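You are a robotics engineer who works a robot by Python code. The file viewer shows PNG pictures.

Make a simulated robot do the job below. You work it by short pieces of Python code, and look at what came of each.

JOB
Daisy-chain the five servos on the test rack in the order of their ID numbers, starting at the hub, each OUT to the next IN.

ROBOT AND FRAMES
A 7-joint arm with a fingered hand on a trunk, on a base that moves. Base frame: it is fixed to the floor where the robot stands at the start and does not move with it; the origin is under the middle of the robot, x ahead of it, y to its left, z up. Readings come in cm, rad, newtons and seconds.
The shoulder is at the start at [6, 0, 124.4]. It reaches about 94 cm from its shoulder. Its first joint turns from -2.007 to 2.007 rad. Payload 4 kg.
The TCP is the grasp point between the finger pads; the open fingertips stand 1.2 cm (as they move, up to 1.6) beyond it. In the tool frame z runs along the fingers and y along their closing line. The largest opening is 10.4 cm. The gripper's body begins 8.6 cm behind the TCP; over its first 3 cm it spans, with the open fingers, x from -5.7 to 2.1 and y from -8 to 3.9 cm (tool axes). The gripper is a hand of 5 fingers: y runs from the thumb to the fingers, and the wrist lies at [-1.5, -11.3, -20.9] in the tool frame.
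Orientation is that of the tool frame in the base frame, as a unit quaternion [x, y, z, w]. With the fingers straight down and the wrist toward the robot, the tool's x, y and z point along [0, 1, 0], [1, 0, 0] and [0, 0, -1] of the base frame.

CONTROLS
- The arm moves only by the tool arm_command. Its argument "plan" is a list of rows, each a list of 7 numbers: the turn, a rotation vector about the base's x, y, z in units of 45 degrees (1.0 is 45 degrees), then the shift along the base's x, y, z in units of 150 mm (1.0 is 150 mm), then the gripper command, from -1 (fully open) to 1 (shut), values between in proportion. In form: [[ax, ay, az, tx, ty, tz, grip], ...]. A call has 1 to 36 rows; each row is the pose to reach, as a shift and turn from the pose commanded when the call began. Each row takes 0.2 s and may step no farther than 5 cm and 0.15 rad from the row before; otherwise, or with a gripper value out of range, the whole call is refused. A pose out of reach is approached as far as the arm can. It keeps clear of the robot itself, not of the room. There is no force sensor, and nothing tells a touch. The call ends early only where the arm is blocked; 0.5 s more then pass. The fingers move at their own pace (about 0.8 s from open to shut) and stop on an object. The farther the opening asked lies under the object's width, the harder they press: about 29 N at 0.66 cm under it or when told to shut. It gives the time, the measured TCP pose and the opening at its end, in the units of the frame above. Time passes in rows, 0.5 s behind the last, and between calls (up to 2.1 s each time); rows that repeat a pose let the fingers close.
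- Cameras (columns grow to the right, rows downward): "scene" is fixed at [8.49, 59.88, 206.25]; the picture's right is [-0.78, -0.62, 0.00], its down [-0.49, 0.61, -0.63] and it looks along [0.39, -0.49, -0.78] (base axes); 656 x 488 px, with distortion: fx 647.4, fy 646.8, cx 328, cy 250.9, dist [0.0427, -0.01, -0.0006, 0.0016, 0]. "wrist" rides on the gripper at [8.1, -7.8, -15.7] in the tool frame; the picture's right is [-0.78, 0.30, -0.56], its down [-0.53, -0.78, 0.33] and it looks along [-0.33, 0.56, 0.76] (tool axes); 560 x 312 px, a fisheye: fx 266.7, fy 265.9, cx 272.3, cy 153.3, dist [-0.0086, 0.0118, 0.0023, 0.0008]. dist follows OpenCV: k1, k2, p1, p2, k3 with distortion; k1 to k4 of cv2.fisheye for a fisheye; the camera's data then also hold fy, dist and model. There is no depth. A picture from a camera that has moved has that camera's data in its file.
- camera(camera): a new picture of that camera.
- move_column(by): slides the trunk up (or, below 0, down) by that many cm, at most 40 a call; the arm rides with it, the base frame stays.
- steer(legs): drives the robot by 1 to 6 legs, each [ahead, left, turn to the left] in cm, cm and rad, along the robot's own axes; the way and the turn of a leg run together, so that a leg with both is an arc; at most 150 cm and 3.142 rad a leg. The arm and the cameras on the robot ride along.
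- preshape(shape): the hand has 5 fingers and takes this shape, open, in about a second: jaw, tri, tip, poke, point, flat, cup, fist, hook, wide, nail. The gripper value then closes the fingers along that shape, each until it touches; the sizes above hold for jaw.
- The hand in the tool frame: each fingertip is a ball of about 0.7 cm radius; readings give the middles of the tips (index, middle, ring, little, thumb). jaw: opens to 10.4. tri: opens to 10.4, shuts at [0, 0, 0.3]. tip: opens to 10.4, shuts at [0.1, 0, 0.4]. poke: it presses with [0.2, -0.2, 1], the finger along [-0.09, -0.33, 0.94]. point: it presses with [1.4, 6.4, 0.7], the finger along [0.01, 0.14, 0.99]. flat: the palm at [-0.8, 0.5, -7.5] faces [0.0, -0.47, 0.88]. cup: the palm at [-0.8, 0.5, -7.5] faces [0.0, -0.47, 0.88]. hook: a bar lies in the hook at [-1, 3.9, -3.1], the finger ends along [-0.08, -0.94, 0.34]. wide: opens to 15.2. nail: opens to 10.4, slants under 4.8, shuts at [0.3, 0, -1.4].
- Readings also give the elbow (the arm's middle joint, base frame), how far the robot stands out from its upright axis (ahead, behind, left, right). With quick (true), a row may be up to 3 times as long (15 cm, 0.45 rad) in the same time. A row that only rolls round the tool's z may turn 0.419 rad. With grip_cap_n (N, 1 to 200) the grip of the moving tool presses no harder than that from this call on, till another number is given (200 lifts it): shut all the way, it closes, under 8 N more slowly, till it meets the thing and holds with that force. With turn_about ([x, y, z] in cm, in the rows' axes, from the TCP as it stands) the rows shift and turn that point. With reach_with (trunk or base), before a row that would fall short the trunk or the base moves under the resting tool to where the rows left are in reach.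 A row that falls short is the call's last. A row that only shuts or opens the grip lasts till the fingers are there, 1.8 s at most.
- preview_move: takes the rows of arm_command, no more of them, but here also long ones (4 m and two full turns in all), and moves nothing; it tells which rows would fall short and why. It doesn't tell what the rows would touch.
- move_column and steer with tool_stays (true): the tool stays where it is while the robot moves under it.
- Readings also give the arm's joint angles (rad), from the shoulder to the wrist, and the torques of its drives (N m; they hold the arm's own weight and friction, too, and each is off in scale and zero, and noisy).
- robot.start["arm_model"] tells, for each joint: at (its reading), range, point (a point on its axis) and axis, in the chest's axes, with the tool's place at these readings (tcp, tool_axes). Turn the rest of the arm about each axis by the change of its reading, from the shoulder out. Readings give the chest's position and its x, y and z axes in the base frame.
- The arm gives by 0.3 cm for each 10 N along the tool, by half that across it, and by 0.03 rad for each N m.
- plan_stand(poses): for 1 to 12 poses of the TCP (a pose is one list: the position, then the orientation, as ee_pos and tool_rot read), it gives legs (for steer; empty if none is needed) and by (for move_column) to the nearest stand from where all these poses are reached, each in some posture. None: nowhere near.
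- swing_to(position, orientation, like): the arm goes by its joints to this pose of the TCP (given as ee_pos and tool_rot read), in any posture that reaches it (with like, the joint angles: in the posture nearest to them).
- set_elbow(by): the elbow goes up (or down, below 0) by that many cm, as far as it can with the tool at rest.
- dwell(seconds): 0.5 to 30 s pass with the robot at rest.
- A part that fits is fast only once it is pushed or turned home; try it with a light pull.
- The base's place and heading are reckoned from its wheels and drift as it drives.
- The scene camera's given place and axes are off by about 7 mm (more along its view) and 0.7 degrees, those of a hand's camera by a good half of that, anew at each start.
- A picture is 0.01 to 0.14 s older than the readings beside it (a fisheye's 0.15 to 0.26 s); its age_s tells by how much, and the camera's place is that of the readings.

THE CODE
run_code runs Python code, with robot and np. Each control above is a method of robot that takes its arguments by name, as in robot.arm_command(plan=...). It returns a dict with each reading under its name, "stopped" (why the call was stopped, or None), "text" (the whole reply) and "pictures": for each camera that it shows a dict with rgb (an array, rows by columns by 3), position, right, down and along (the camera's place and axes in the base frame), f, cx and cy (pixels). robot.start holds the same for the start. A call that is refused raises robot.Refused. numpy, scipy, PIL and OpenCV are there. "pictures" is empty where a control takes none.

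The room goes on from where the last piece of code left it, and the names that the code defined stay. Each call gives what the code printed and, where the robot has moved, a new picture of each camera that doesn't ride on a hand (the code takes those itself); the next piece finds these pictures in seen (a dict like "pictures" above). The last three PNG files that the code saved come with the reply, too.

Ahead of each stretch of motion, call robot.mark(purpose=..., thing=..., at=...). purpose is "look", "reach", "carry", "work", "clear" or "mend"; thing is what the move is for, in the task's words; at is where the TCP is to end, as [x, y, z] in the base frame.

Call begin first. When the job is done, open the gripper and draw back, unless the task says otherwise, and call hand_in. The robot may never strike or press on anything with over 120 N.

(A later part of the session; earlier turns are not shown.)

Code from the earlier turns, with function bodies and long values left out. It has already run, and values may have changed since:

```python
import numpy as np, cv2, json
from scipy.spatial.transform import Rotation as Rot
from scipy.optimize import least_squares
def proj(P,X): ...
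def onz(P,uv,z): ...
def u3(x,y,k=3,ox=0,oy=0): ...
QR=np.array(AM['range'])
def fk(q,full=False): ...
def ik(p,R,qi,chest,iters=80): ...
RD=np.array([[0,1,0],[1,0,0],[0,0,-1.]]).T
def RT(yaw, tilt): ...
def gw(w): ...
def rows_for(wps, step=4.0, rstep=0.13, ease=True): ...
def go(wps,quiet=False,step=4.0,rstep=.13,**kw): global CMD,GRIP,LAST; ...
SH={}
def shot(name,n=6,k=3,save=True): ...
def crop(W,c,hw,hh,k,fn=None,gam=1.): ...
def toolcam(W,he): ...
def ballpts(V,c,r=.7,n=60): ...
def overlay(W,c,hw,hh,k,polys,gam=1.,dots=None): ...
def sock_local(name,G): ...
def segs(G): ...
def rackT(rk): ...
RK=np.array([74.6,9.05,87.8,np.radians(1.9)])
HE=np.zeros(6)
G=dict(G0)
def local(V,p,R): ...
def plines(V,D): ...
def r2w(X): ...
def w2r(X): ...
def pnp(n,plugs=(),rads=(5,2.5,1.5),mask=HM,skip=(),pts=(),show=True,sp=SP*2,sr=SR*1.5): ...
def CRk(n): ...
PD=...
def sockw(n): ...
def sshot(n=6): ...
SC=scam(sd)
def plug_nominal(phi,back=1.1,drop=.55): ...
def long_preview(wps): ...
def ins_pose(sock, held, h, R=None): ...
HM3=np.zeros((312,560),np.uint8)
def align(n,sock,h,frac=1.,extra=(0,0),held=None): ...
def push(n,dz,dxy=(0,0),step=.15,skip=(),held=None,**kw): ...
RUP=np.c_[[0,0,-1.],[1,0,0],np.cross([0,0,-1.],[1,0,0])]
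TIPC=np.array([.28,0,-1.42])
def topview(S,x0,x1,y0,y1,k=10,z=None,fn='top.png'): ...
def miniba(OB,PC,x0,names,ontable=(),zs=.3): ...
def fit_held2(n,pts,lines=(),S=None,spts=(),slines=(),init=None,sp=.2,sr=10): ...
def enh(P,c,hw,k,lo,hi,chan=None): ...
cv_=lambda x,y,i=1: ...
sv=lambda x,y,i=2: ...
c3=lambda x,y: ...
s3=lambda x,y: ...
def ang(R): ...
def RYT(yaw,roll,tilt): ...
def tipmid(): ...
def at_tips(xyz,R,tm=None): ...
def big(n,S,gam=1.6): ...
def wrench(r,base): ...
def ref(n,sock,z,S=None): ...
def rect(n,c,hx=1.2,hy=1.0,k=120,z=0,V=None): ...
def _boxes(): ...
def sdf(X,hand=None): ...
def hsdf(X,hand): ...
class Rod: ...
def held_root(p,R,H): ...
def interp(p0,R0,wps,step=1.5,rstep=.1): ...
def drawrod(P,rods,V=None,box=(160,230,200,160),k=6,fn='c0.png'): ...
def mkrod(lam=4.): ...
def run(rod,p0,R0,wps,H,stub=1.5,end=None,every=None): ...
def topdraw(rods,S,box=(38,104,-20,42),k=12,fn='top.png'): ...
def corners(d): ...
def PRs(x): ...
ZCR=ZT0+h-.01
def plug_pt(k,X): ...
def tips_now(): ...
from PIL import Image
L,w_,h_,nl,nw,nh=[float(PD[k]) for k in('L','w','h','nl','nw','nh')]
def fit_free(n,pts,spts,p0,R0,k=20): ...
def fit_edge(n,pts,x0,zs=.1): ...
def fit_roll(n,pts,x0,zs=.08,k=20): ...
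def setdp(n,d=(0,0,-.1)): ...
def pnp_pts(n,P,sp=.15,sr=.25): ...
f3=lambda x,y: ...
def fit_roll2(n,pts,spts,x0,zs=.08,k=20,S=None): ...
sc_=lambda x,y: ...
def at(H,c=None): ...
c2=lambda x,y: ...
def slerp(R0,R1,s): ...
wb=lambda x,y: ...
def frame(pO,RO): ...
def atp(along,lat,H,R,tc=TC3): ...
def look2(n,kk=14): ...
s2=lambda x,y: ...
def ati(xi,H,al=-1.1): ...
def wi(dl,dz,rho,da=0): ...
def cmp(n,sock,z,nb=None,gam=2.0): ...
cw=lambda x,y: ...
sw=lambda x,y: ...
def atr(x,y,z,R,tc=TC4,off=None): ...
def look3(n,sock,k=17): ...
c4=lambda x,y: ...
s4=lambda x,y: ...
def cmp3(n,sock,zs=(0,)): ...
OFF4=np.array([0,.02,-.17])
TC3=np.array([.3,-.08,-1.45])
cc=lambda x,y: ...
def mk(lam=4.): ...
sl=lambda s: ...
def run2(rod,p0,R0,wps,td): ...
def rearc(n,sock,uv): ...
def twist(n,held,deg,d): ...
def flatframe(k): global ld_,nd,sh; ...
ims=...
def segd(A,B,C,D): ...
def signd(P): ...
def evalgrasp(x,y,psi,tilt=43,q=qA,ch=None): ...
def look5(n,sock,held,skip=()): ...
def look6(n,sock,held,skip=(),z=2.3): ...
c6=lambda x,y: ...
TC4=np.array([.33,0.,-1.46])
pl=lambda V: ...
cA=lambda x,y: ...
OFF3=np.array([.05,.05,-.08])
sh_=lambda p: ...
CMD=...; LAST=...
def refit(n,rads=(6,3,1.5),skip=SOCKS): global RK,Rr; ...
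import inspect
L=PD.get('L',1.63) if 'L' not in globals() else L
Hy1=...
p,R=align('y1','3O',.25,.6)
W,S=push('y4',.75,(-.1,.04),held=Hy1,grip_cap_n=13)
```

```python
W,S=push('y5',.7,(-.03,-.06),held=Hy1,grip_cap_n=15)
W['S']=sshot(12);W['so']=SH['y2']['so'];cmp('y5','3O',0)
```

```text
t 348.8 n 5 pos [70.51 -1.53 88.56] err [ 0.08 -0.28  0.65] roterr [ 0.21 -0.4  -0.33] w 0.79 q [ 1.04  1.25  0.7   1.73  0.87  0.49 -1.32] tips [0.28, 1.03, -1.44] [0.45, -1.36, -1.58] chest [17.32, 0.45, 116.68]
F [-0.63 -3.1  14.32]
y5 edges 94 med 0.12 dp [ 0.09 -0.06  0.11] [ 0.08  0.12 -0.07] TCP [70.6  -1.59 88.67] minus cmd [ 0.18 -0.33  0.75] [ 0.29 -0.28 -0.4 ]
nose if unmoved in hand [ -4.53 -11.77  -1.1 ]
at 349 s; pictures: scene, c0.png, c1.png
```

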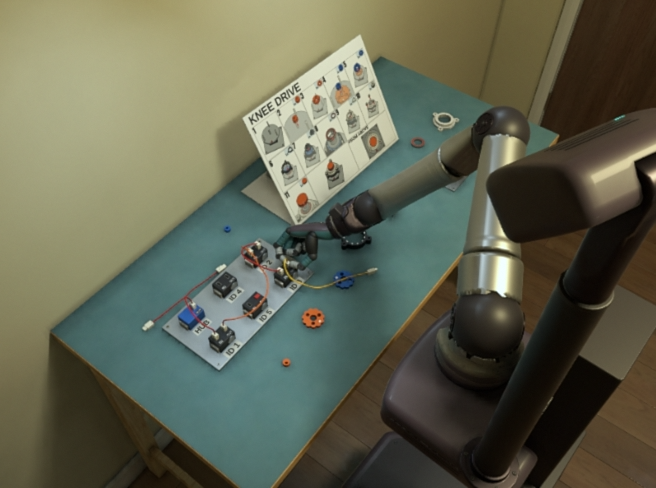

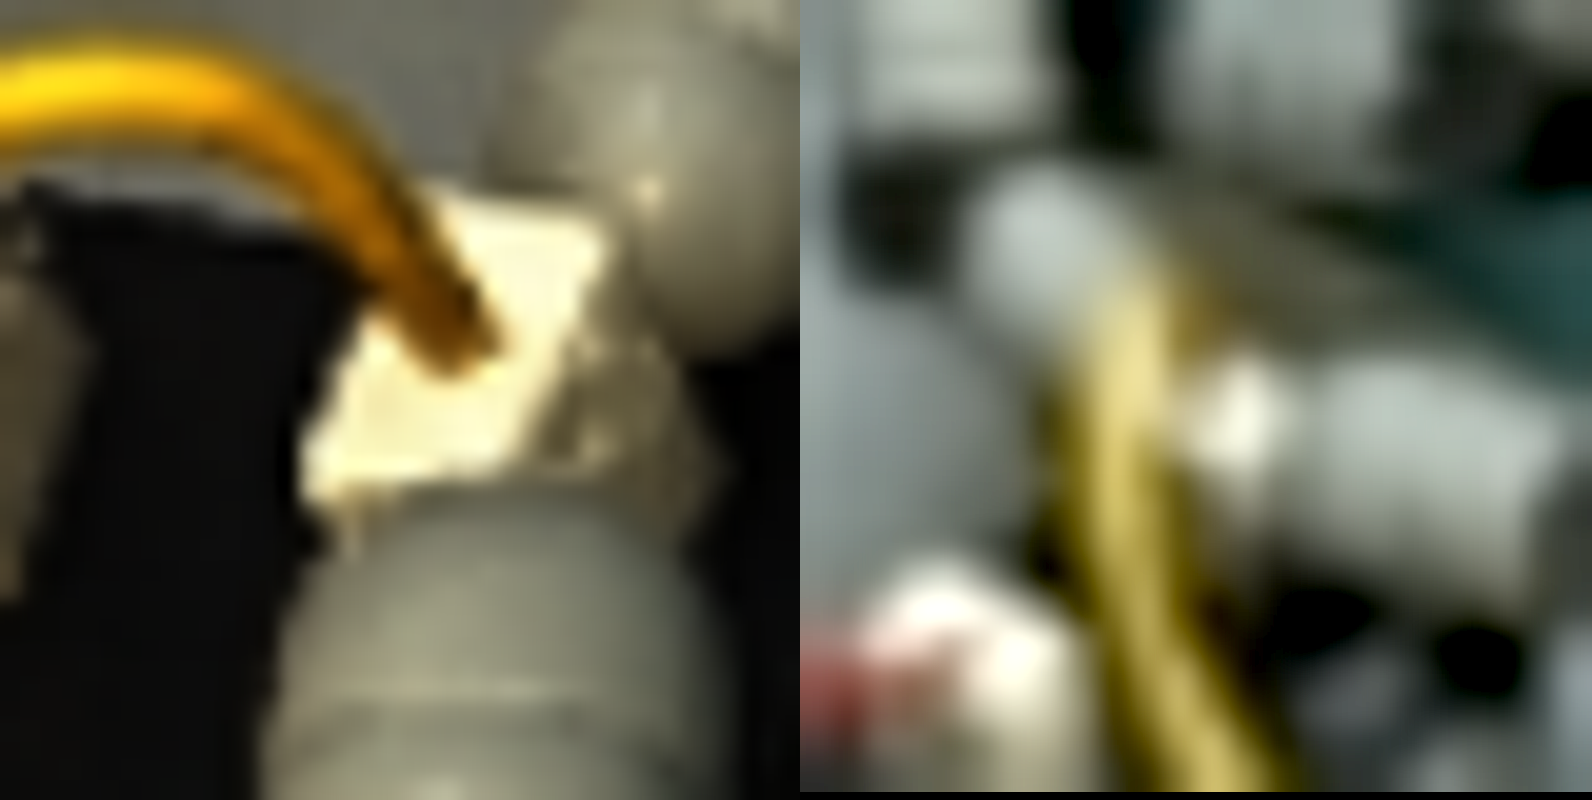

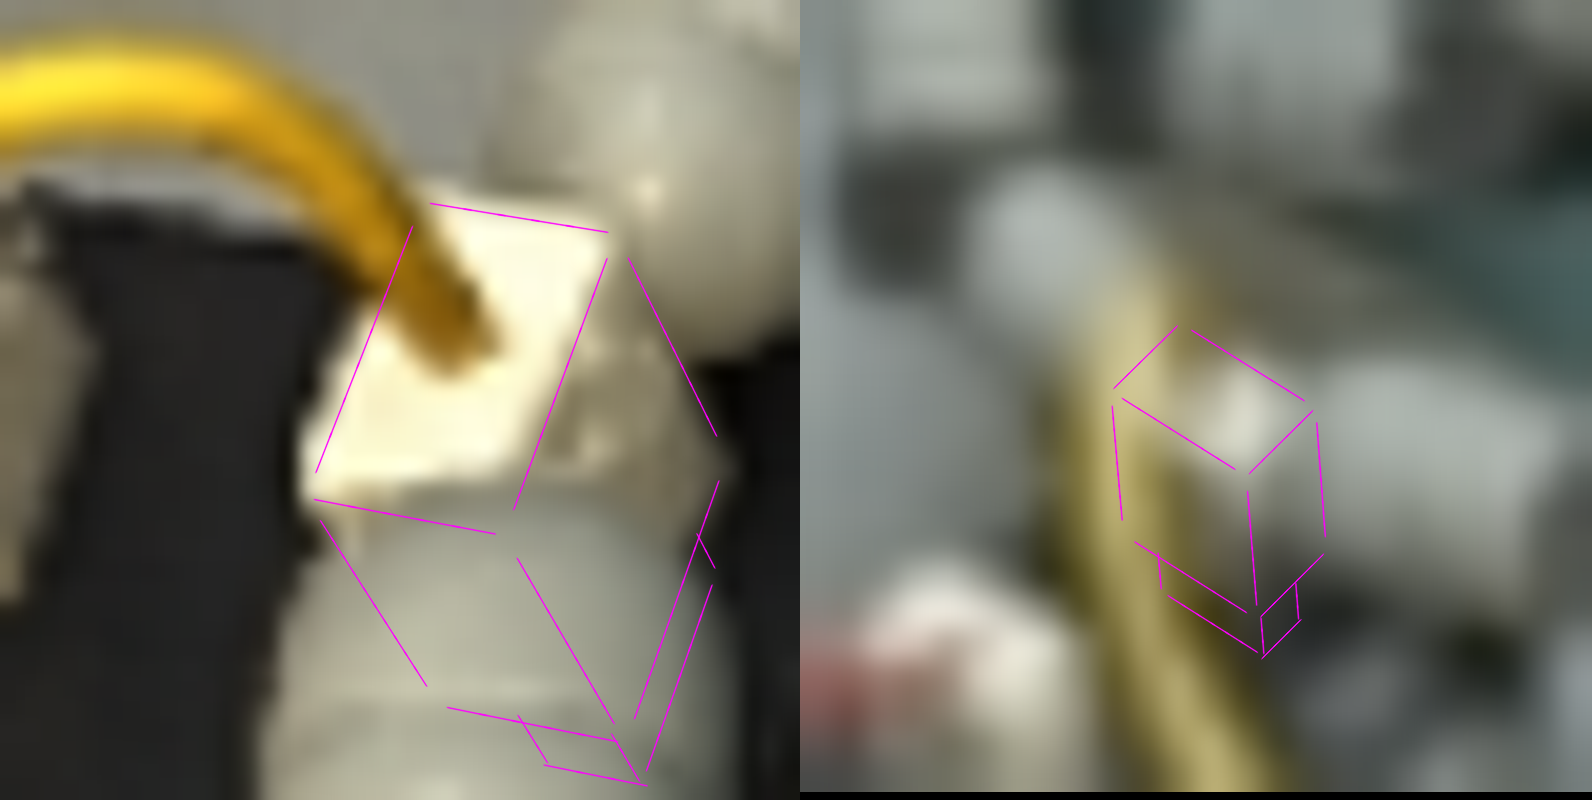

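```python
W,S=push('y6',.28,(-.03,.03),held=Hy1,grip_cap_n=16)
W['S']=sshot(12);W['so']=SH['y2']['so'];cmp('y6','3O',0)
```

```text
t 349.5 n 2 pos [70.53 -1.65 88.13] err [ 0.13 -0.43  0.5 ] roterr [ 0.34 -0.18 -0.41] w 0.8 q [ 1.04  1.26  0.69  1.72  0.87  0.49 -1.32] tips [1.23, 0.72, -1.42] [0.46, -1.3, -1.59] chest [17.35, 0.44, 116.67]
F [ 1.47 -2.72  9.53]
y6 edges 98 med 0.15 dp [ 0.05 -0.02  0.04] [-0.14 -0.06 -0.05] TCP [70.58 -1.67 88.17] minus cmd [ 0.19 -0.45  0.53] [ 0.21 -0.24 -0.47]
nose if unmoved in hand [ -4.56 -11.86  -1.6 ]
at 350 s; pictures: scene, c0.png, c1.png
```

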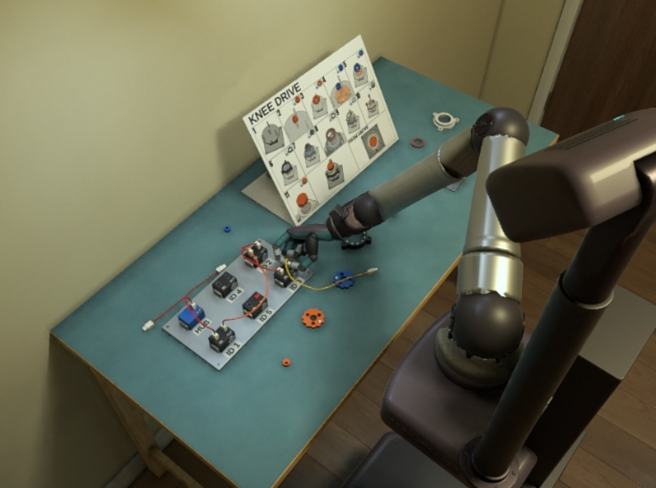

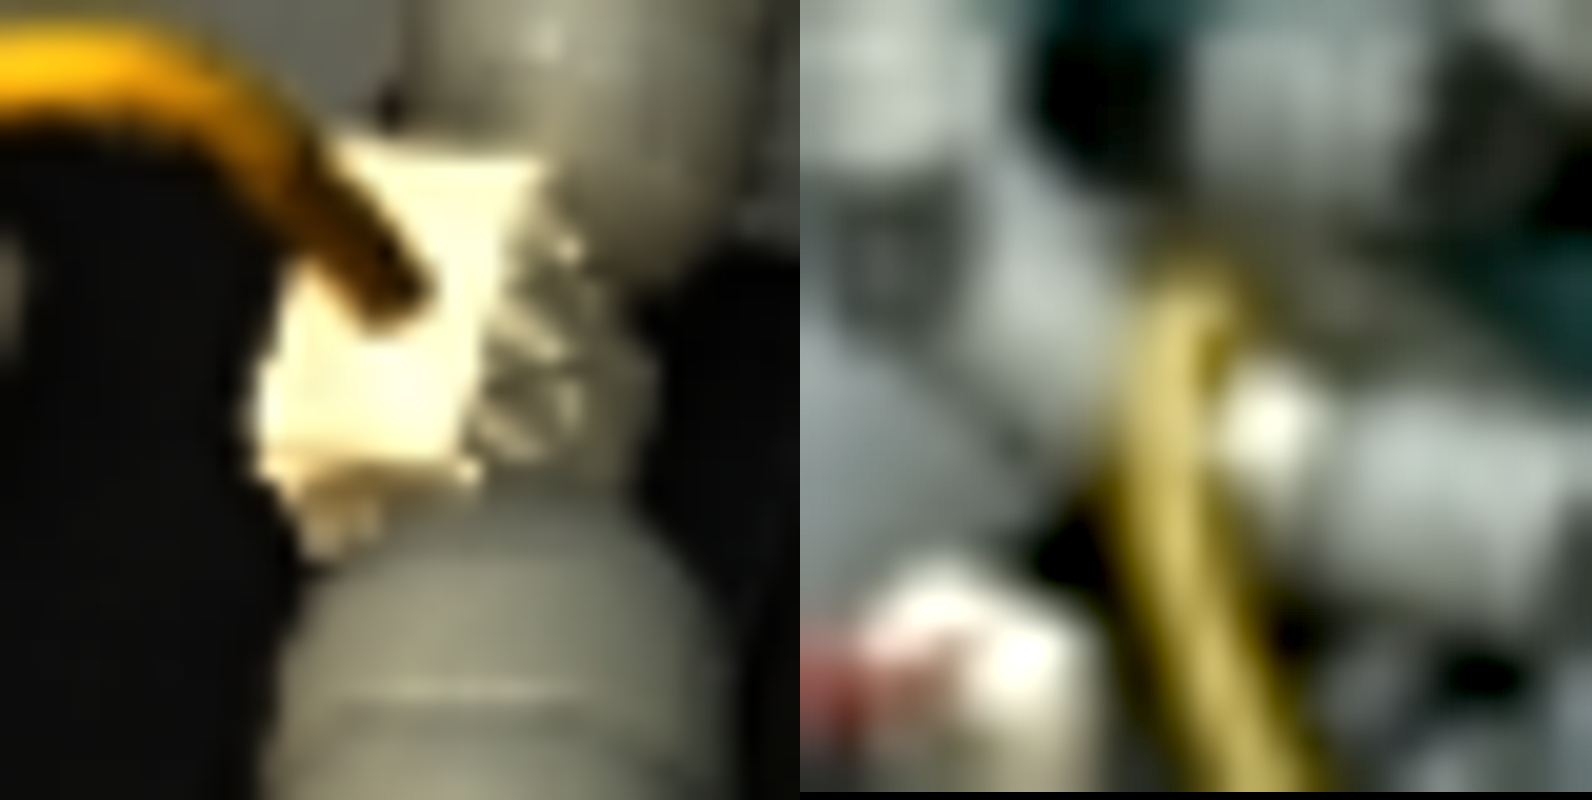

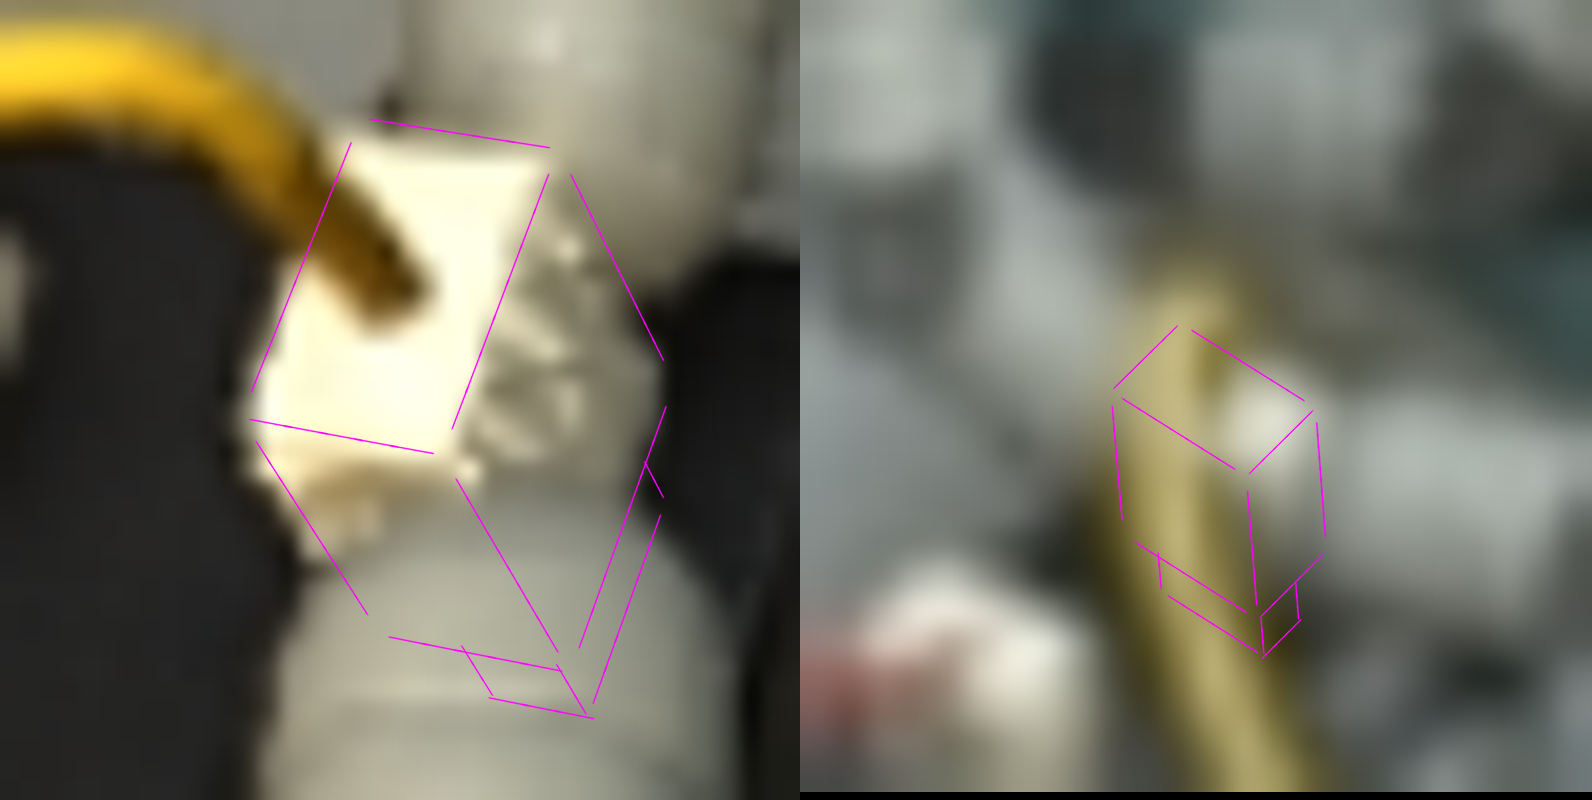

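```python
S=sshot(12)
crop(S,(362,272),30,22,16,'c0.png',gam=.8)
topview(S,-30,12,-36,22,k=16,fn='c1.png')
print(r2w(np.array([0,0,0.])),ZCR)
```

```text
c0.png origin 332 250 k 16
[74.54  9.75 88.7 ] -3.266770986640269
at 350 s; pictures: c0.png, c1.png
```

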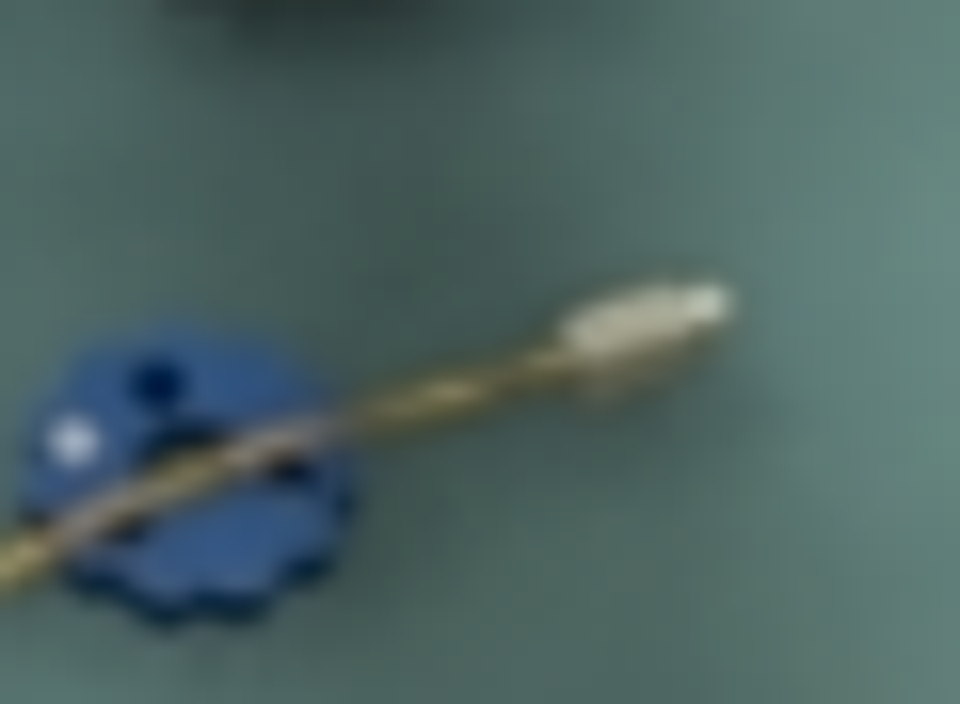

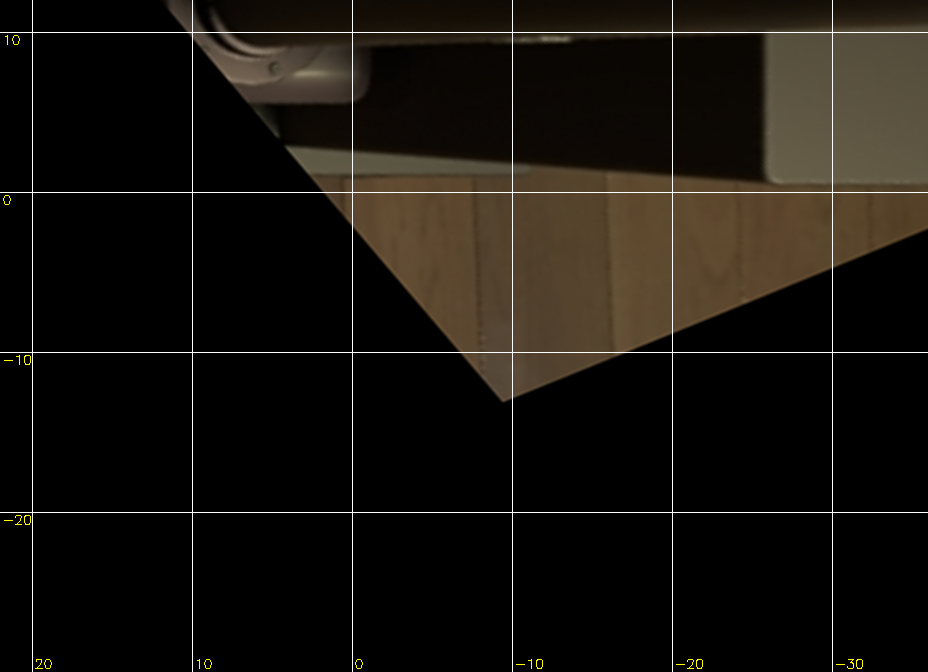

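```python
print(np.array(LAST['fingertips']),np.array(SH['y1']['tips']))
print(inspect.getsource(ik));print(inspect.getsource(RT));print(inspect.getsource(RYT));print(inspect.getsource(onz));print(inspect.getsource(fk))
for j in robot.start['arm_model']['joints']: print(j['range'])
uu=lambda x,y:u3(x,y,16,332,250)
ims=[]
for roll,zc,pts in((np.pi/2,ZCR-h_+w_,[((-L/2,w_,0),uu(622,322)),((nl*.6,.46,0),uu(708,300))]),(0,ZCR,[((-L/2,0,h_),uu(622,322)),((nl*.6,0,.19),uu(708,300))])):
    def PR(x): return np.r_[x[:2],zc],Rot.from_euler('ZYX',[x[2],0,roll]).as_matrix()
    s=least_squares(lambda x:np.concatenate([proj(local(SC,*PR(x)),np.array(X,float))[0]-uv for X,uv in pts]),[-19,-24,-2.3])
    print(roll,s.fun,r2w(PR(s.x)[0]),np.degrees(s.x[2]+RK[3]))
    ims.append(overlay(S,(372,271),12,12,32,plines(local(SC,*PR(s.x)),PD),gam=.7))
Image.fromarray(np.hstack(ims)).save('c1.png')
```

```text
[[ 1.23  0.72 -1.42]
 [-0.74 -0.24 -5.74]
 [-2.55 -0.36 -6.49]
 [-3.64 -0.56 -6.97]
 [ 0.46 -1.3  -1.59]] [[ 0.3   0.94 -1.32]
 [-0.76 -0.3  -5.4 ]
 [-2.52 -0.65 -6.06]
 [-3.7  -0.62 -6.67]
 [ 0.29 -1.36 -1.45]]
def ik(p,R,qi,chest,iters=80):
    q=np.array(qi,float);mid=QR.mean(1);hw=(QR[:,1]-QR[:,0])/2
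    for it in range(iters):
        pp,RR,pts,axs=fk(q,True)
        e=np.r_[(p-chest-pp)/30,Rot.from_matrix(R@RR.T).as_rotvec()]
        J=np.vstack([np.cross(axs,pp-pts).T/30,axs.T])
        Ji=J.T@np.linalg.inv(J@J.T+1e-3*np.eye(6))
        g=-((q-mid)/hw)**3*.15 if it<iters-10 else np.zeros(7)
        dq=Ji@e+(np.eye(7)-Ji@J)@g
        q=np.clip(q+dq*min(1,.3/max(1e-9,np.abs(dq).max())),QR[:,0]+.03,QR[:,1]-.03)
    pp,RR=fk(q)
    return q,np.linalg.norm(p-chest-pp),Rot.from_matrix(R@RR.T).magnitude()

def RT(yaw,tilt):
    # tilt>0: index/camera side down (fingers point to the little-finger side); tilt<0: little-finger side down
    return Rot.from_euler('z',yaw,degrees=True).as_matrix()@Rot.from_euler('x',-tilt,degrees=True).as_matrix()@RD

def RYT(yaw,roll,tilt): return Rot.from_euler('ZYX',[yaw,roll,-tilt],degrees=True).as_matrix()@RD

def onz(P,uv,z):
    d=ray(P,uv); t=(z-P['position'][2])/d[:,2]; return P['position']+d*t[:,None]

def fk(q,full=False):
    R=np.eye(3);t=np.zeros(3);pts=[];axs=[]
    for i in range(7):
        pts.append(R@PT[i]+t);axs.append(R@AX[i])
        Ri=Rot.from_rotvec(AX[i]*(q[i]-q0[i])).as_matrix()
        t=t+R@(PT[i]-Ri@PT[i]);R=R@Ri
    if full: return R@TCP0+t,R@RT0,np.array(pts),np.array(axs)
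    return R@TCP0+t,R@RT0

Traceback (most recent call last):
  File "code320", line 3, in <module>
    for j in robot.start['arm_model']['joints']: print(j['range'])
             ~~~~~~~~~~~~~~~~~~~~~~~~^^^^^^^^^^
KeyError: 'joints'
at 350 s; pictures: none, as the robot has not moved
```

```python
print(QR)
uu=lambda x,y:u3(x,y,16,332,250)
ims=[]
for roll,zc,pts in((np.pi/2,ZCR-h_+w_,[((-L/2,w_,0),uu(622,322)),((nl*.6,.46,0),uu(708,300))]),(0,ZCR,[((-L/2,0,h_),uu(622,322)),((nl*.6,0,.19),uu(708,300))])):
    def PR(x): return np.r_[x[:2],zc],Rot.from_euler('ZYX',[x[2],0,roll]).as_matrix()
    s=least_squares(lambda x:np.concatenate([proj(local(SC,*PR(x)),np.array(X,float))[0]-uv for X,uv in pts]),[-19,-24,-2.3])
    print(roll,s.fun,r2w(PR(s.x)[0]),np.degrees(s.x[2]+RK[3]))
    ims.append(overlay(S,(372,271),12,12,32,plines(local(SC,*PR(s.x)),PD),gam=.7))
Image.fromarray(np.hstack(ims)).save('c1.png')
ch=np.array(LAST['chest position']);q=np.array(LAST['joint angles'])
for yaw,tilt in((-88,-45),(-88,-35),(-88,-25),(92,-45),(92,45),(-88,45),(2,-45)):
    R=RT(yaw,tilt);p=sockw('4I')+[0,0,1.3]-R@TC3
    for dz in(0,8,-6):
        qq,e,er=ik(p,R,q,ch+[0,0,dz]);P=fk(qq,True)[2]+ch+[0,0,dz]
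        print(yaw,tilt,dz,round(e,2),round(er,2),qq,'elbow',P[3],'wrist',P[5])
```

```text
[[-1.95  1.95]
 [-0.31  2.71]
 [-2.57  2.57]
 [ 0.03  2.65]
 [-2.86  2.86]
 [-2.01  2.01]
 [-3.    3.  ]]
1.5707963267948966 [ 0.2  -0.1  -0.2   0.11] [ 56.   -15.75  85.66] -119.63493561695523
0 [ 0.23 -0.13 -0.23  0.13] [ 56.2  -16.05  85.43] -118.73006318614058
-88 -45 0 0.0 0.0 [ 0.08  1.27  0.78  1.64  1.11 -1.46  0.35] elbow [ 56.61  -2.02 127.02] wrist [ 63.55  21.97 102.5 ]
-88 -45 8 0.0 0.0 [ 0.11  1.54  0.83  1.52  0.9  -1.52  0.35] elbow [ 58.02  -3.42 125.95] wrist [ 63.55  21.97 102.5 ]
-88 -45 -6 0.0 0.0 [ 0.01  1.05  0.68  1.69  1.3  -1.35  0.31] elbow [ 53.67   0.15 128.02] wrist [ 63.55  21.97 102.5 ]
-88 -35 0 0.0 0.0 [ 0.    1.17  0.67  1.58  1.38 -1.31  0.16] elbow [ 55.47   0.46 130.4 ] wrist [ 65.95  22.05 104.92]
-88 -35 8 0.0 0.0 [ 0.03  1.41  0.72  1.48  1.19 -1.36  0.21] elbow [ 57.79  -0.57 130.35] wrist [ 65.95  22.05 104.92]
-88 -35 -6 0.0 0.0 [-0.01  1.01  0.65  1.62  1.5  -1.28  0.08] elbow [ 52.81   0.81 129.45] wrist [ 65.95  22.05 104.92]
-88 -25 0 0.0 0.0 [-0.    1.15  0.67  1.5   1.56 -1.3  -0.08] elbow [ 55.24   0.57 130.92] wrist [ 68.73  22.15 106.89]
-88 -25 8 0.0 0.0 [ 0.    1.36  0.68  1.41  1.4  -1.3  -0.01] elbow [ 57.5    0.45 131.96] wrist [ 68.73  22.15 106.89]
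-88 -25 -6 0.0 0.0 [ 0.01  1.01  0.68  1.53  1.66 -1.31 -0.16] elbow [ 52.94   0.33 129.24] wrist [ 68.73  22.15 106.89]
92 -45 0 15.11 0.2 [-0.11  1.93  0.57  0.06  0.19  1.98 -1.17] elbow [ 55.8    4.   104.28] wrist [87.47  8.63 90.11]
92 -45 8 21.27 0.37 [-0.15  2.11  0.54  0.06  0.22  1.98 -1.21] elbow [ 52.97   4.96 106.74] wrist [81.46 10.41 87.14]
92 -45 -6 12.12 0.1 [-0.08  1.81  0.59  0.06  0.18  1.98 -1.13] elbow [ 57.15   3.3  102.4 ] wrist [90.42  7.32 92.28]
92 45 0 0.0 0.0 [ 0.73  1.31  0.96  1.74 -0.98 -0.03 -1.41] elbow [ 48.53 -22.02 125.62] wrist [ 66.89  -0.46 105.05]
92 45 8 0.0 0.0 [ 0.68  1.49  0.87  1.64 -1.11 -0.11 -1.4 ] elbow [ 50.37 -21.46 127.66] wrist [ 66.89  -0.46 105.05]
92 45 -6 0.0 0.0 [ 0.78  1.21  1.06  1.78 -0.87  0.06 -1.44] elbow [ 46.57 -22.42 123.22] wrist [ 66.89  -0.46 105.05]
-88 45 0 15.23 0.6 [-0.5   1.91  0.8   0.06  1.73 -1.98 -2.01] elbow [ 52.2   16.43 105.14] wrist [79.84 33.5  92.11]
-88 45 8 20.71 0.77 [-0.56  2.09  0.77  0.06  1.8  -1.98 -2.09] elbow [ 48.99  16.54 107.21] wrist [73.13 33.45 88.33]
-88 45 -6 13.91 0.57 [-0.48  1.8   0.78  0.06  1.71 -1.98 -2.03] elbow [ 53.48  16.27 102.77] wrist [82.58 33.25 93.27]
2 -45 0 0.0 0.0 [ 0.79  1.4   0.97  1.65  0.61  0.02 -1.01] elbow [ 47.54 -24.03 122.56] wrist [ 68.25  -4.2  102.49]
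2 -45 8 0.0 0.0 [ 0.79  1.64  0.97  1.53  0.49  0.01 -1.09] elbow [ 47.76 -24.41 122.41] wrist [ 68.25  -4.2  102.49]
2 -45 -6 0.0 0.0 [ 0.78  1.21  0.95  1.71  0.72  0.08 -0.96] elbow [ 46.63 -22.42 123.12] wrist [ 68.25  -4.2  102.49]
at 350 s; pictures: c1.png
```

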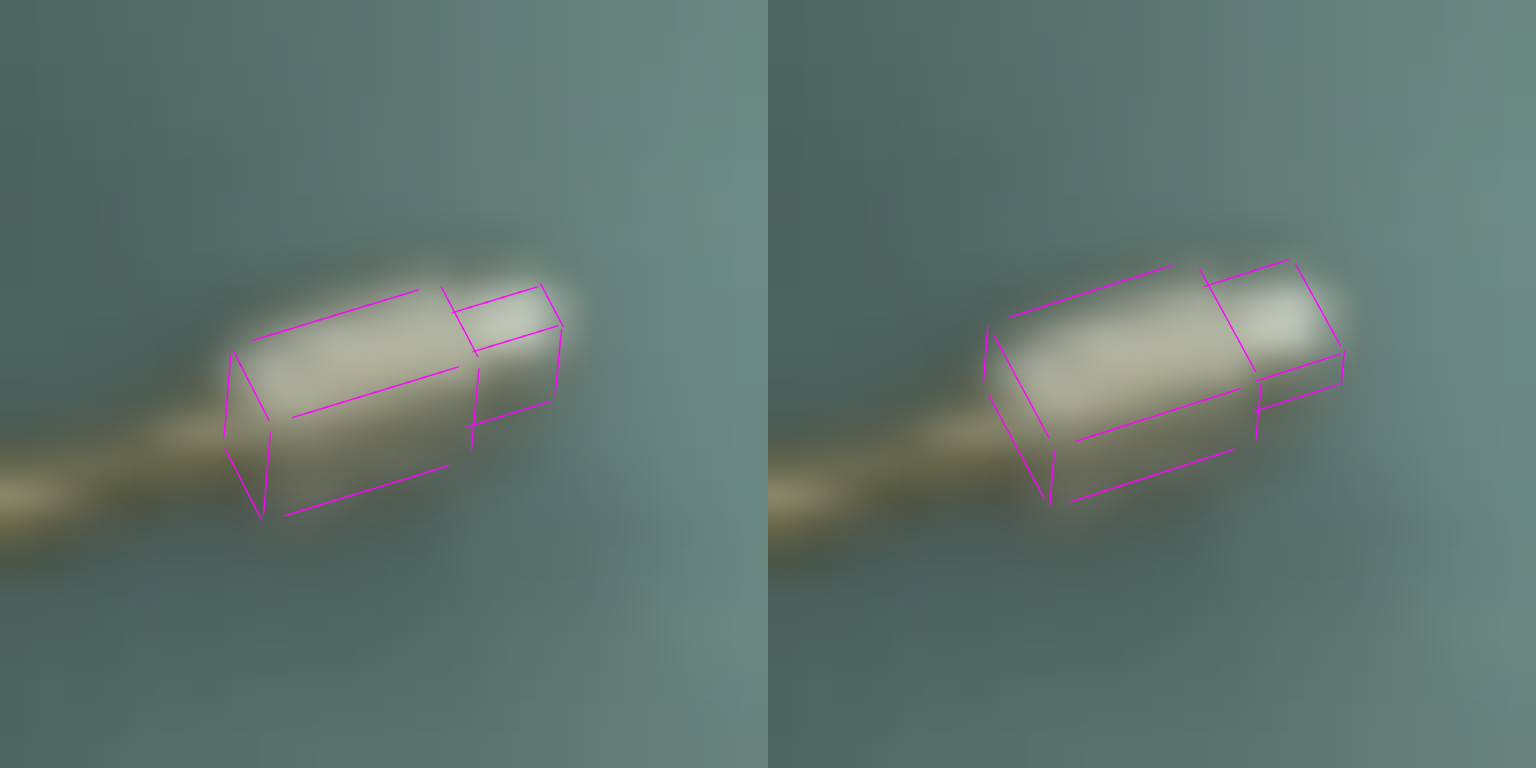

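```python
print([(k,np.round(np.degrees(Rot.from_matrix(v['tR']@RD.T).as_euler('ZYX'))).tolist()) for k,v in SH.items() if 'S' in v])
W1=SH['y1'];S1=W1['S']
t=w2r(W1['vp']+W1['tips']@W1['vR'].T)
a=overlay(S1,(300,245),36,30,12,[ballpts(SC,x) for x in t],gam=.55)
Vt=toolcam(W1,HE)
b=overlay(W1,(310,185),60,50,7,[ballpts(Vt,x) for x in W1['tips']],gam=.6)
Image.fromarray(a).save('c0.png');Image.fromarray(b).save('c1.png')
print(G)
print([ (t_,r2w(np.array(a_)).round(1),r2w(np.array(b_)).round(1)) for a_,b_,t_,_,_ in segs(G) if t_ in('5','4','ID5','ID4')][:20]);print(set(s[2] for s in segs(G)))
```

```text
[('d5', [2.0, 0.0, 47.0]), ('d6', [2.0, -3.0, 47.0]), ('d12', [2.0, -0.0, 45.0]), ('e6', [2.0, 0.0, 35.0]), ('e7', [-2.0, -3.0, 46.0]), ('e8', [7.0, 1.0, 52.0]), ('e12', [1.0, 1.0, 44.0]), ('e13', [2.0, 1.0, 45.0]), ('e14', [2.0, 0.0, 48.0]), ('e15', [2.0, 1.0, 43.0]), ('f1', [60.0, 0.0, -42.0]), ('f2', [-91.0, -0.0, -25.0]), ('f5', [-12.0, -0.0, -48.0]), ('f10', [2.0, 0.0, 42.0]), ('f11', [2.0, 0.0, 43.0]), ('f12', [2.0, 0.0, 43.0]), ('f13', [-12.0, 6.0, 36.0]), ('g1', [-2.0, -0.0, -22.0]), ('g13', [-40.0, 0.0, -48.0]), ('g14', [-39.0, 0.0, -48.0]), ('g15', [38.0, 6.0, 46.0]), ('h1', [-31.0, 0.0, -45.0]), ('h2', [-44.0, 0.0, -47.0]), ('h3', [-44.0, -7.0, -47.0]), ('h4', [-44.0, -0.0, -47.0]), ('h5', [-44.0, -0.0, -47.0]), ('h6', [6.0, -0.0, 47.0]), ('h7', [14.0, 3.0, 48.0]), ('h8', [14.0, 3.0, 48.0]), ('h9', [14.0, 3.0, 48.0]), ('h10', [14.0, 3.0, 48.0]), ('h11', [14.0, 3.0, 48.0]), ('h12', [2.0, 0.0, 36.0]), ('h13', [2.0, 0.0, 36.0]), ('h14', [2.0, 0.0, 36.0]), ('h15', [2.0, 0.0, 36.0]), ('h16', [2.0, 0.0, 36.0]), ('h17', [2.0, 0.0, 36.0]), ('h18', [2.0, 0.0, 22.0]), ('h19', [2.0, 0.0, 22.0]), ('h20', [2.0, -0.0, 22.0]), ('h21', [2.0, -0.0, 22.0]), ('i1', [19.0, -0.0,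 -58.0]), ('j5', [-88.0, 0.0, 32.0]), ('k5', [2.0, 0.0, 47.0]), ('k6', [3.0, 0.0, 46.0]), ('k7', [3.0, 0.0, 46.0]), ('k8', [3.0, 0.0, 46.0]), ('k9', [-1.0, 0.0, 46.0]), ('k10', [-1.0, 0.0, 46.0]), ('l5', [3.0, -2.0, 44.0]), ('l6', [4.0, -2.0, 44.0]), ('l7', [4.0, -2.0, 44.0]), ('l8', [4.0, -2.0, 44.0]), ('l9', [1.0, 0.0, 40.0]), ('l10', [1.0, -0.0, 40.0]), ('y1', [3.0, -0.0, 50.0]), ('y2', [4.0, 2.0, 51.0]), ('y3', [4.0, 2.0, 51.0]), ('y4', [4.0, 2.0, 51.0]), ('y5', [4.0, 1.0, 51.0]), ('y6', [4.0, 2.0, 51.0])]
{'cp': np.float64(10.49815472101827), 'rp': np.float64(9.003228671517567), 'sp': np.float64(1.2993983929915098), 'ra': np.float64(0.5600140987128375), 'rb': np.float64(0.2924023562332111), 'ub': np.float64(1.296392612821924), 'uf': np.float64(-2.1095692900435092), 'hv': np.float64(2.3209079337546235), 'pz': np.float64(-2.893470536607416), 'pb': np.float64(8.003361108107276), 'pf': np.float64(-8.821244358973939), 'pl': np.float64(15.856347462457311), 'pr': np.float64(-15.891655917379046), 'br': np.float64(0.2021586307155269)}
[]
{'top', 'plate', 'ridge'}
at 350 s; pictures: c0.png, c1.png
```

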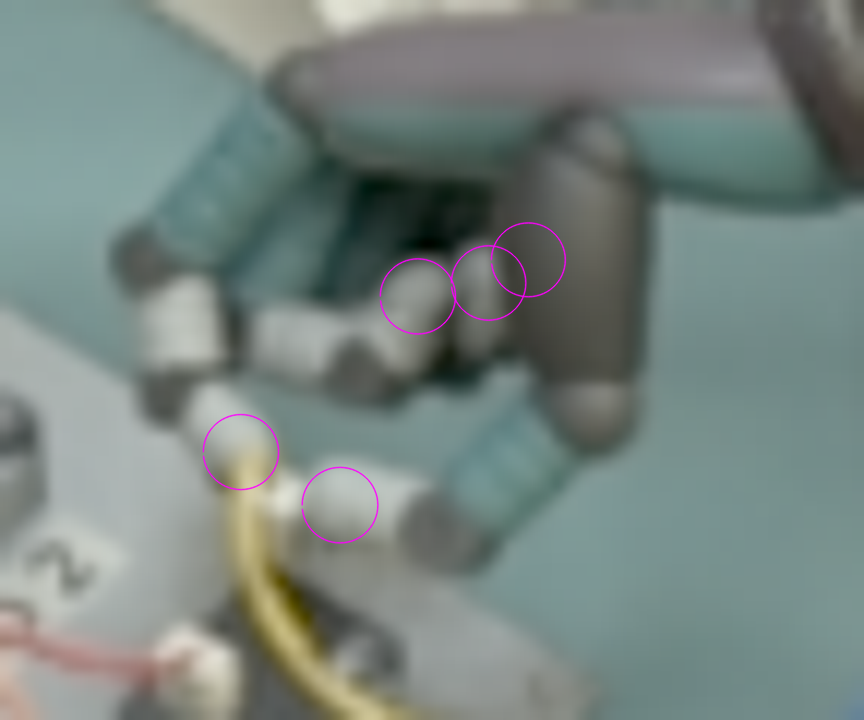

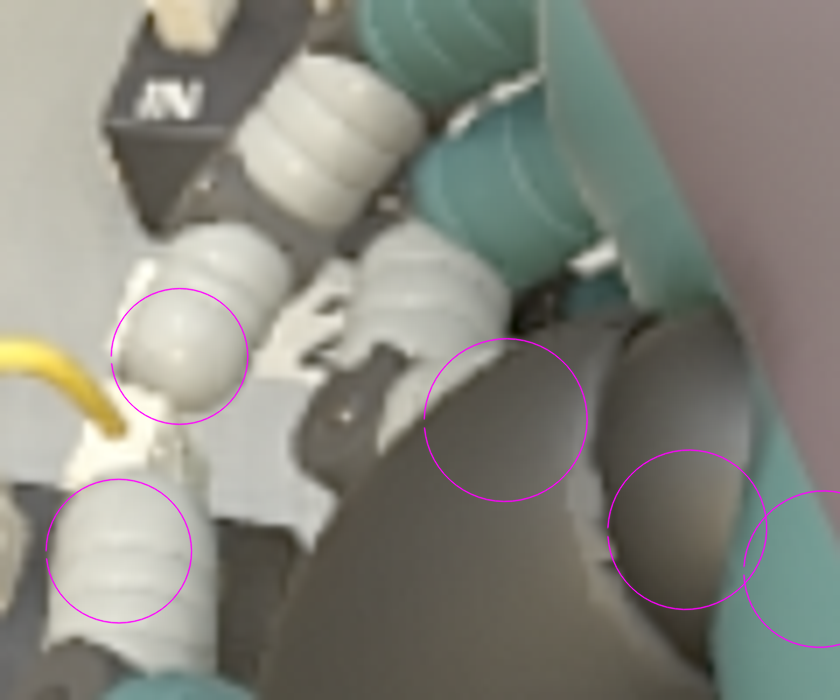

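```python
def tri_tool(W1,us,uw):
    Vt=toolcam(W1,HE)
    f=lambda x:np.r_[proj(Vt,x)[0]-uw,proj(SC,w2r(W1['vp']+W1['vR']@x))[0]-us]
    s=least_squares(f,[0,0,-3.]);print(s.x,s.fun);return s.x
us=lambda x,y:u3(x,y,12,264,215);uw=lambda x,y:u3(x,y,7,250,135)
dip=tri_tool(W1,us(368,372),uw(362,420));pip=tri_tool(W1,us(225,325),uw(405,225))
idip=tri_tool(W1,us(172,395),uw(245,215))
for tilt in(-45,-40,-35):
    R=RT(-87.6,tilt);Hh=plug_nominal(90+tilt,1.2,.2)
    p=sockw('4I')-R@Hh[0]
    print(tilt,'TCP',p)
    for nm,d in(('mid',0),('ring',np.array([-1.76,-.1,-.5])),('little',np.array([-3.2,-.1,-1.6]))):
        print('  ',nm,p+R@(dip+d),p+R@(pip+d))
print([r2w(sock_local('5I',G)+[x,y,0]) for x,y in((1.3,1),(-2.1,1),(1.3,-3.6))],sockw('4I'),sockw('4O'))
```

```text
[-0.42 -0.08 -3.79] [-0.04  0.24 -0.59 -0.62]
[-0.86  2.8  -2.94] [ 0.07 -0.29  0.53  0.74]
[ 0.21  2.75 -1.52] [ 0.01 -0.05  0.09  0.13]
-45 TCP [79.59 11.26 88.7 ]
   mid [76.61 11.22 91.08] [77.02  8.35 90.17]
   ring [75.01 11.26 90.19] [75.42  8.39 89.27]
   little [73.21 11.18 89.95] [73.63  8.31 89.03]
-40 TCP [79.48 11.26 88.63]
   mid [76.72 11.23 91.26] [77.05  8.35 90.33]
   ring [75.05 11.26 90.51] [75.38  8.38 89.58]
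   little [73.24 11.18 90.43] [73.57  8.31 89.5 ]
-35 TCP [79.37 11.25 88.57]
   mid [76.85 11.23 91.44] [77.1   8.36 90.49]
   ring [75.11 11.26 90.84] [75.37  8.38 89.89]
   little [73.31 11.18 90.91] [73.56  8.31 89.96]
[array([71.24, 11.92, 88.7 ]), array([67.85, 11.78, 88.7 ]), array([71.44,  7.32, 88.7 ])] [78.98 11.24 88.7 ] [79.09  8.64 88.7 ]
at 350 s; pictures: none, as the robot has not moved
```

```python
p0=CMD[0].copy()
robot.mark(purpose='clear',thing='yellow lead plug in ID 3 OUT',at=[float(x) for x in p0+[0,-1.6,5.2]])
go([(p0+[0,0,.7],None,None,.35),(p0+[0,0,.8],None,gw(2.1)),(None,None,None),(p0+[0,-.5,2.2],None,None,1.4),(p0+[0,-1.6,5.2],RT(2,-46),None,1.7)],grip_cap_n=6)
W=shot('y7',n=8,save=False);pnp('y7',mask=HM3,skip=['3O'],show=False);S=sshot(12);W['S']=S
V=CRk('y7');s0=sock_local('3O',G);s1=sock_local('3I',G)
c=proj(V,(s0+s1)/2+[0,0,.8])[0];cs=proj(SC,(s0+s1)/2+[0,0,.8])[0]
a=overlay(W,c,32,24,14,plines(local(V,s0,RUP),PD)+plines(local(V,s1,RUP),PD),gam=1.2)
b=overlay(S,cs,14,14,24,plines(local(SC,s0,RUP),PD)+plines(local(SC,s1,RUP),PD),gam=.7)
Image.fromarray(np.hstack([a,b])).save('c1.png');crop(W,(280,156),280,156,2,'w.png')
```

```text
t 351.6 n 8 pos [70.46 -2.87 92.86] err [ 0.06 -0.05  0.03] roterr [0.24 0.06 0.14] w 2.09 q [ 1.09  1.11  0.75  1.82  0.89  0.43 -1.3 ] tips [0.35, 1.83, -1.33] [0.21, -1.76, -1.56] chest [17.36, 0.41, 116.77]
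y7 edges 119 med 0.15 dp [-0.08 -0.09 -0.12] [ 0.06  0.07 -0.11] TCP [70.38 -2.96 92.74] minus cmd [-0.02 -0.13 -0.09] [0.3  0.14 0.03]
w.png origin 0 0 k 2
at 352 s; pictures: scene, c1.png, w.png
```

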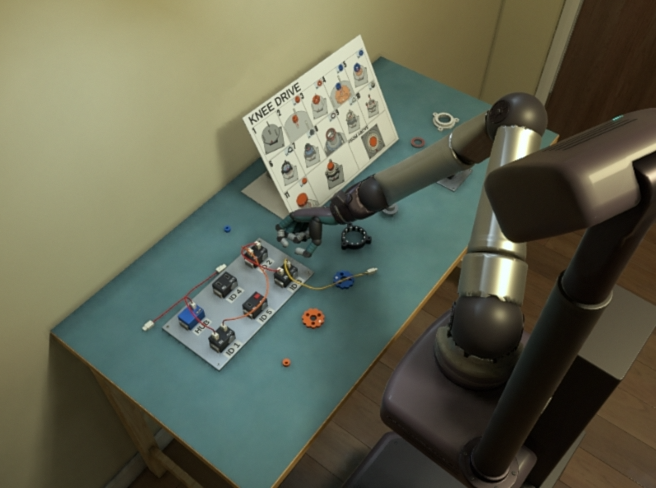

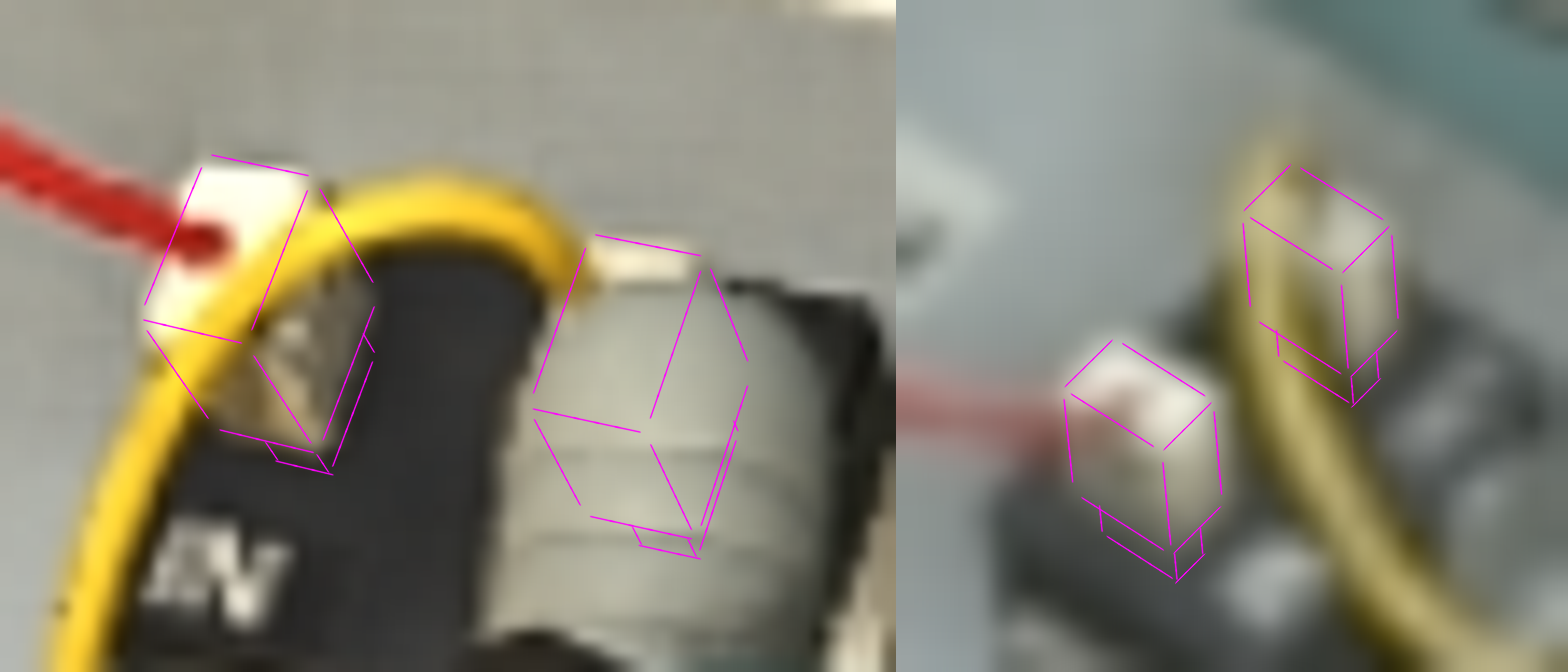

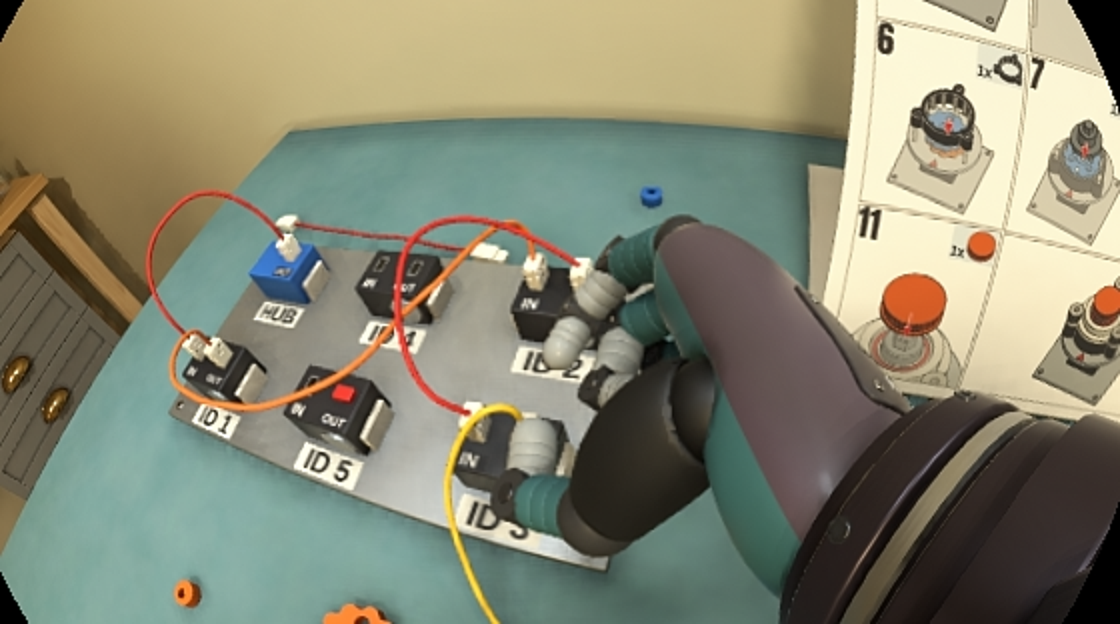

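```python
print(TC3,OFF3,TC4,OFF4,TIPC)
Rr,_=rackT(RK)
sh=np.array([56.0,-15.75,85.66]);psi=-120;nd=np.array([np.cos(np.radians(psi)),np.sin(np.radians(psi)),0]);ld_=np.cross([0,0,1.],nd)
Rg=RT(psi+90,46);ph=atp(-1.1,.1,3.2,Rg)
wT=[((66,-8,97),RT(-10,-8),None,2.5),(ph+[1.2,1.2,3.2],RT(-28,38),None,2.5),(ph,Rg,None,1.3)]
rows,_,_,_=rows_for(wT,rstep=.13);print(len(rows),robot.preview_move(plan=rows)['text'].split('fingertips')[0])
Ht=plug_nominal(46,1.15,.15);Ri=RT(-87.6,-44);pi_,_=ins_pose('4I',Ht,1.6,Ri);print(ph,pi_)
long_preview([(w[0],w[1]) for w in wT]+[(ph-[0,0,2.5],Rg),(ph+[0,0,4],Rg),((63,-6,99),RT(-45,20)),((72,4,100),RT(-70,-20)),(pi_+[0,0,3],Ri),(pi_-[0,0,2.8],Ri)])
```

```text
[ 0.3  -0.08 -1.45] [ 0.05  0.05 -0.08] [ 0.33  0.   -1.46] [ 0.    0.02 -0.17] [ 0.28  0.   -1.42]
16 every row is in reach

[ 56.03 -16.    87.54] [79.62 11.26 90.96]
every row is in reach
at 352 s; pictures: scene
```

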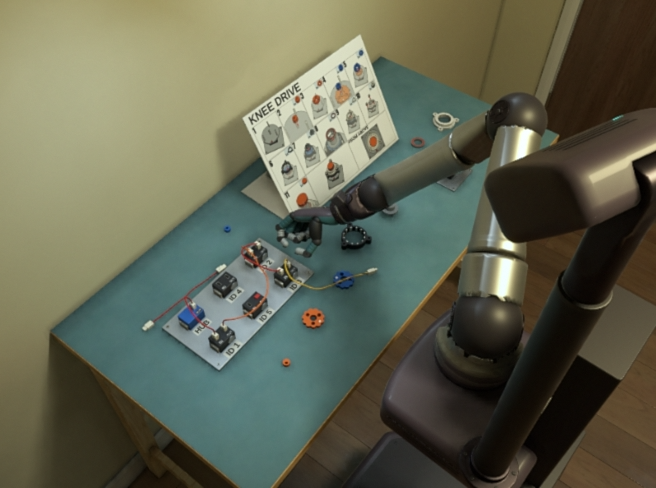

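```python
robot.mark(purpose='reach',thing='free plug of the yellow lead',at=[float(x) for x in ph-[0,0,2.4]])
go(wT,rstep=.13)
TQ=np.array(LAST['joint torques'])
W=shot('t1',n=8,save=False);setdp('t1');S=sshot(10);W['S']=S
V=CRk('t1');p_=w2r(sh);R_=Rot.from_euler('ZYX',[np.radians(psi)-RK[3],0,np.pi/2]).as_matrix()
Vl=local(V,p_,R_);c=proj(Vl,[-.5,0,0])[0];print(c)
crop(W,c,22,22,20,'c0.png',gam=.9)
Image.fromarray(overlay(W,c,22,22,20,plines(Vl,PD),gam=.7)).save('c1.png');crop(W,(280,156),280,156,2,'w.png')
```

```text
t 356.1 n 16 pos [ 56.11 -16.17  87.57] err [ 0.08 -0.17  0.03] roterr [ 0.15 -0.14  0.39] w 2.09 q [ 0.45  1.02  0.5   2.16  1.19 -1.36 -1.24] tips [0.35, 1.83, -1.33] [0.21, -1.76, -1.56] chest [17.33, 0.6, 116.9]
[238.37 195.34]
c0.png origin 216 173 k 20
w.png origin 0 0 k 2
at 356 s; pictures: scene, c0.png, c1.png, w.png
```

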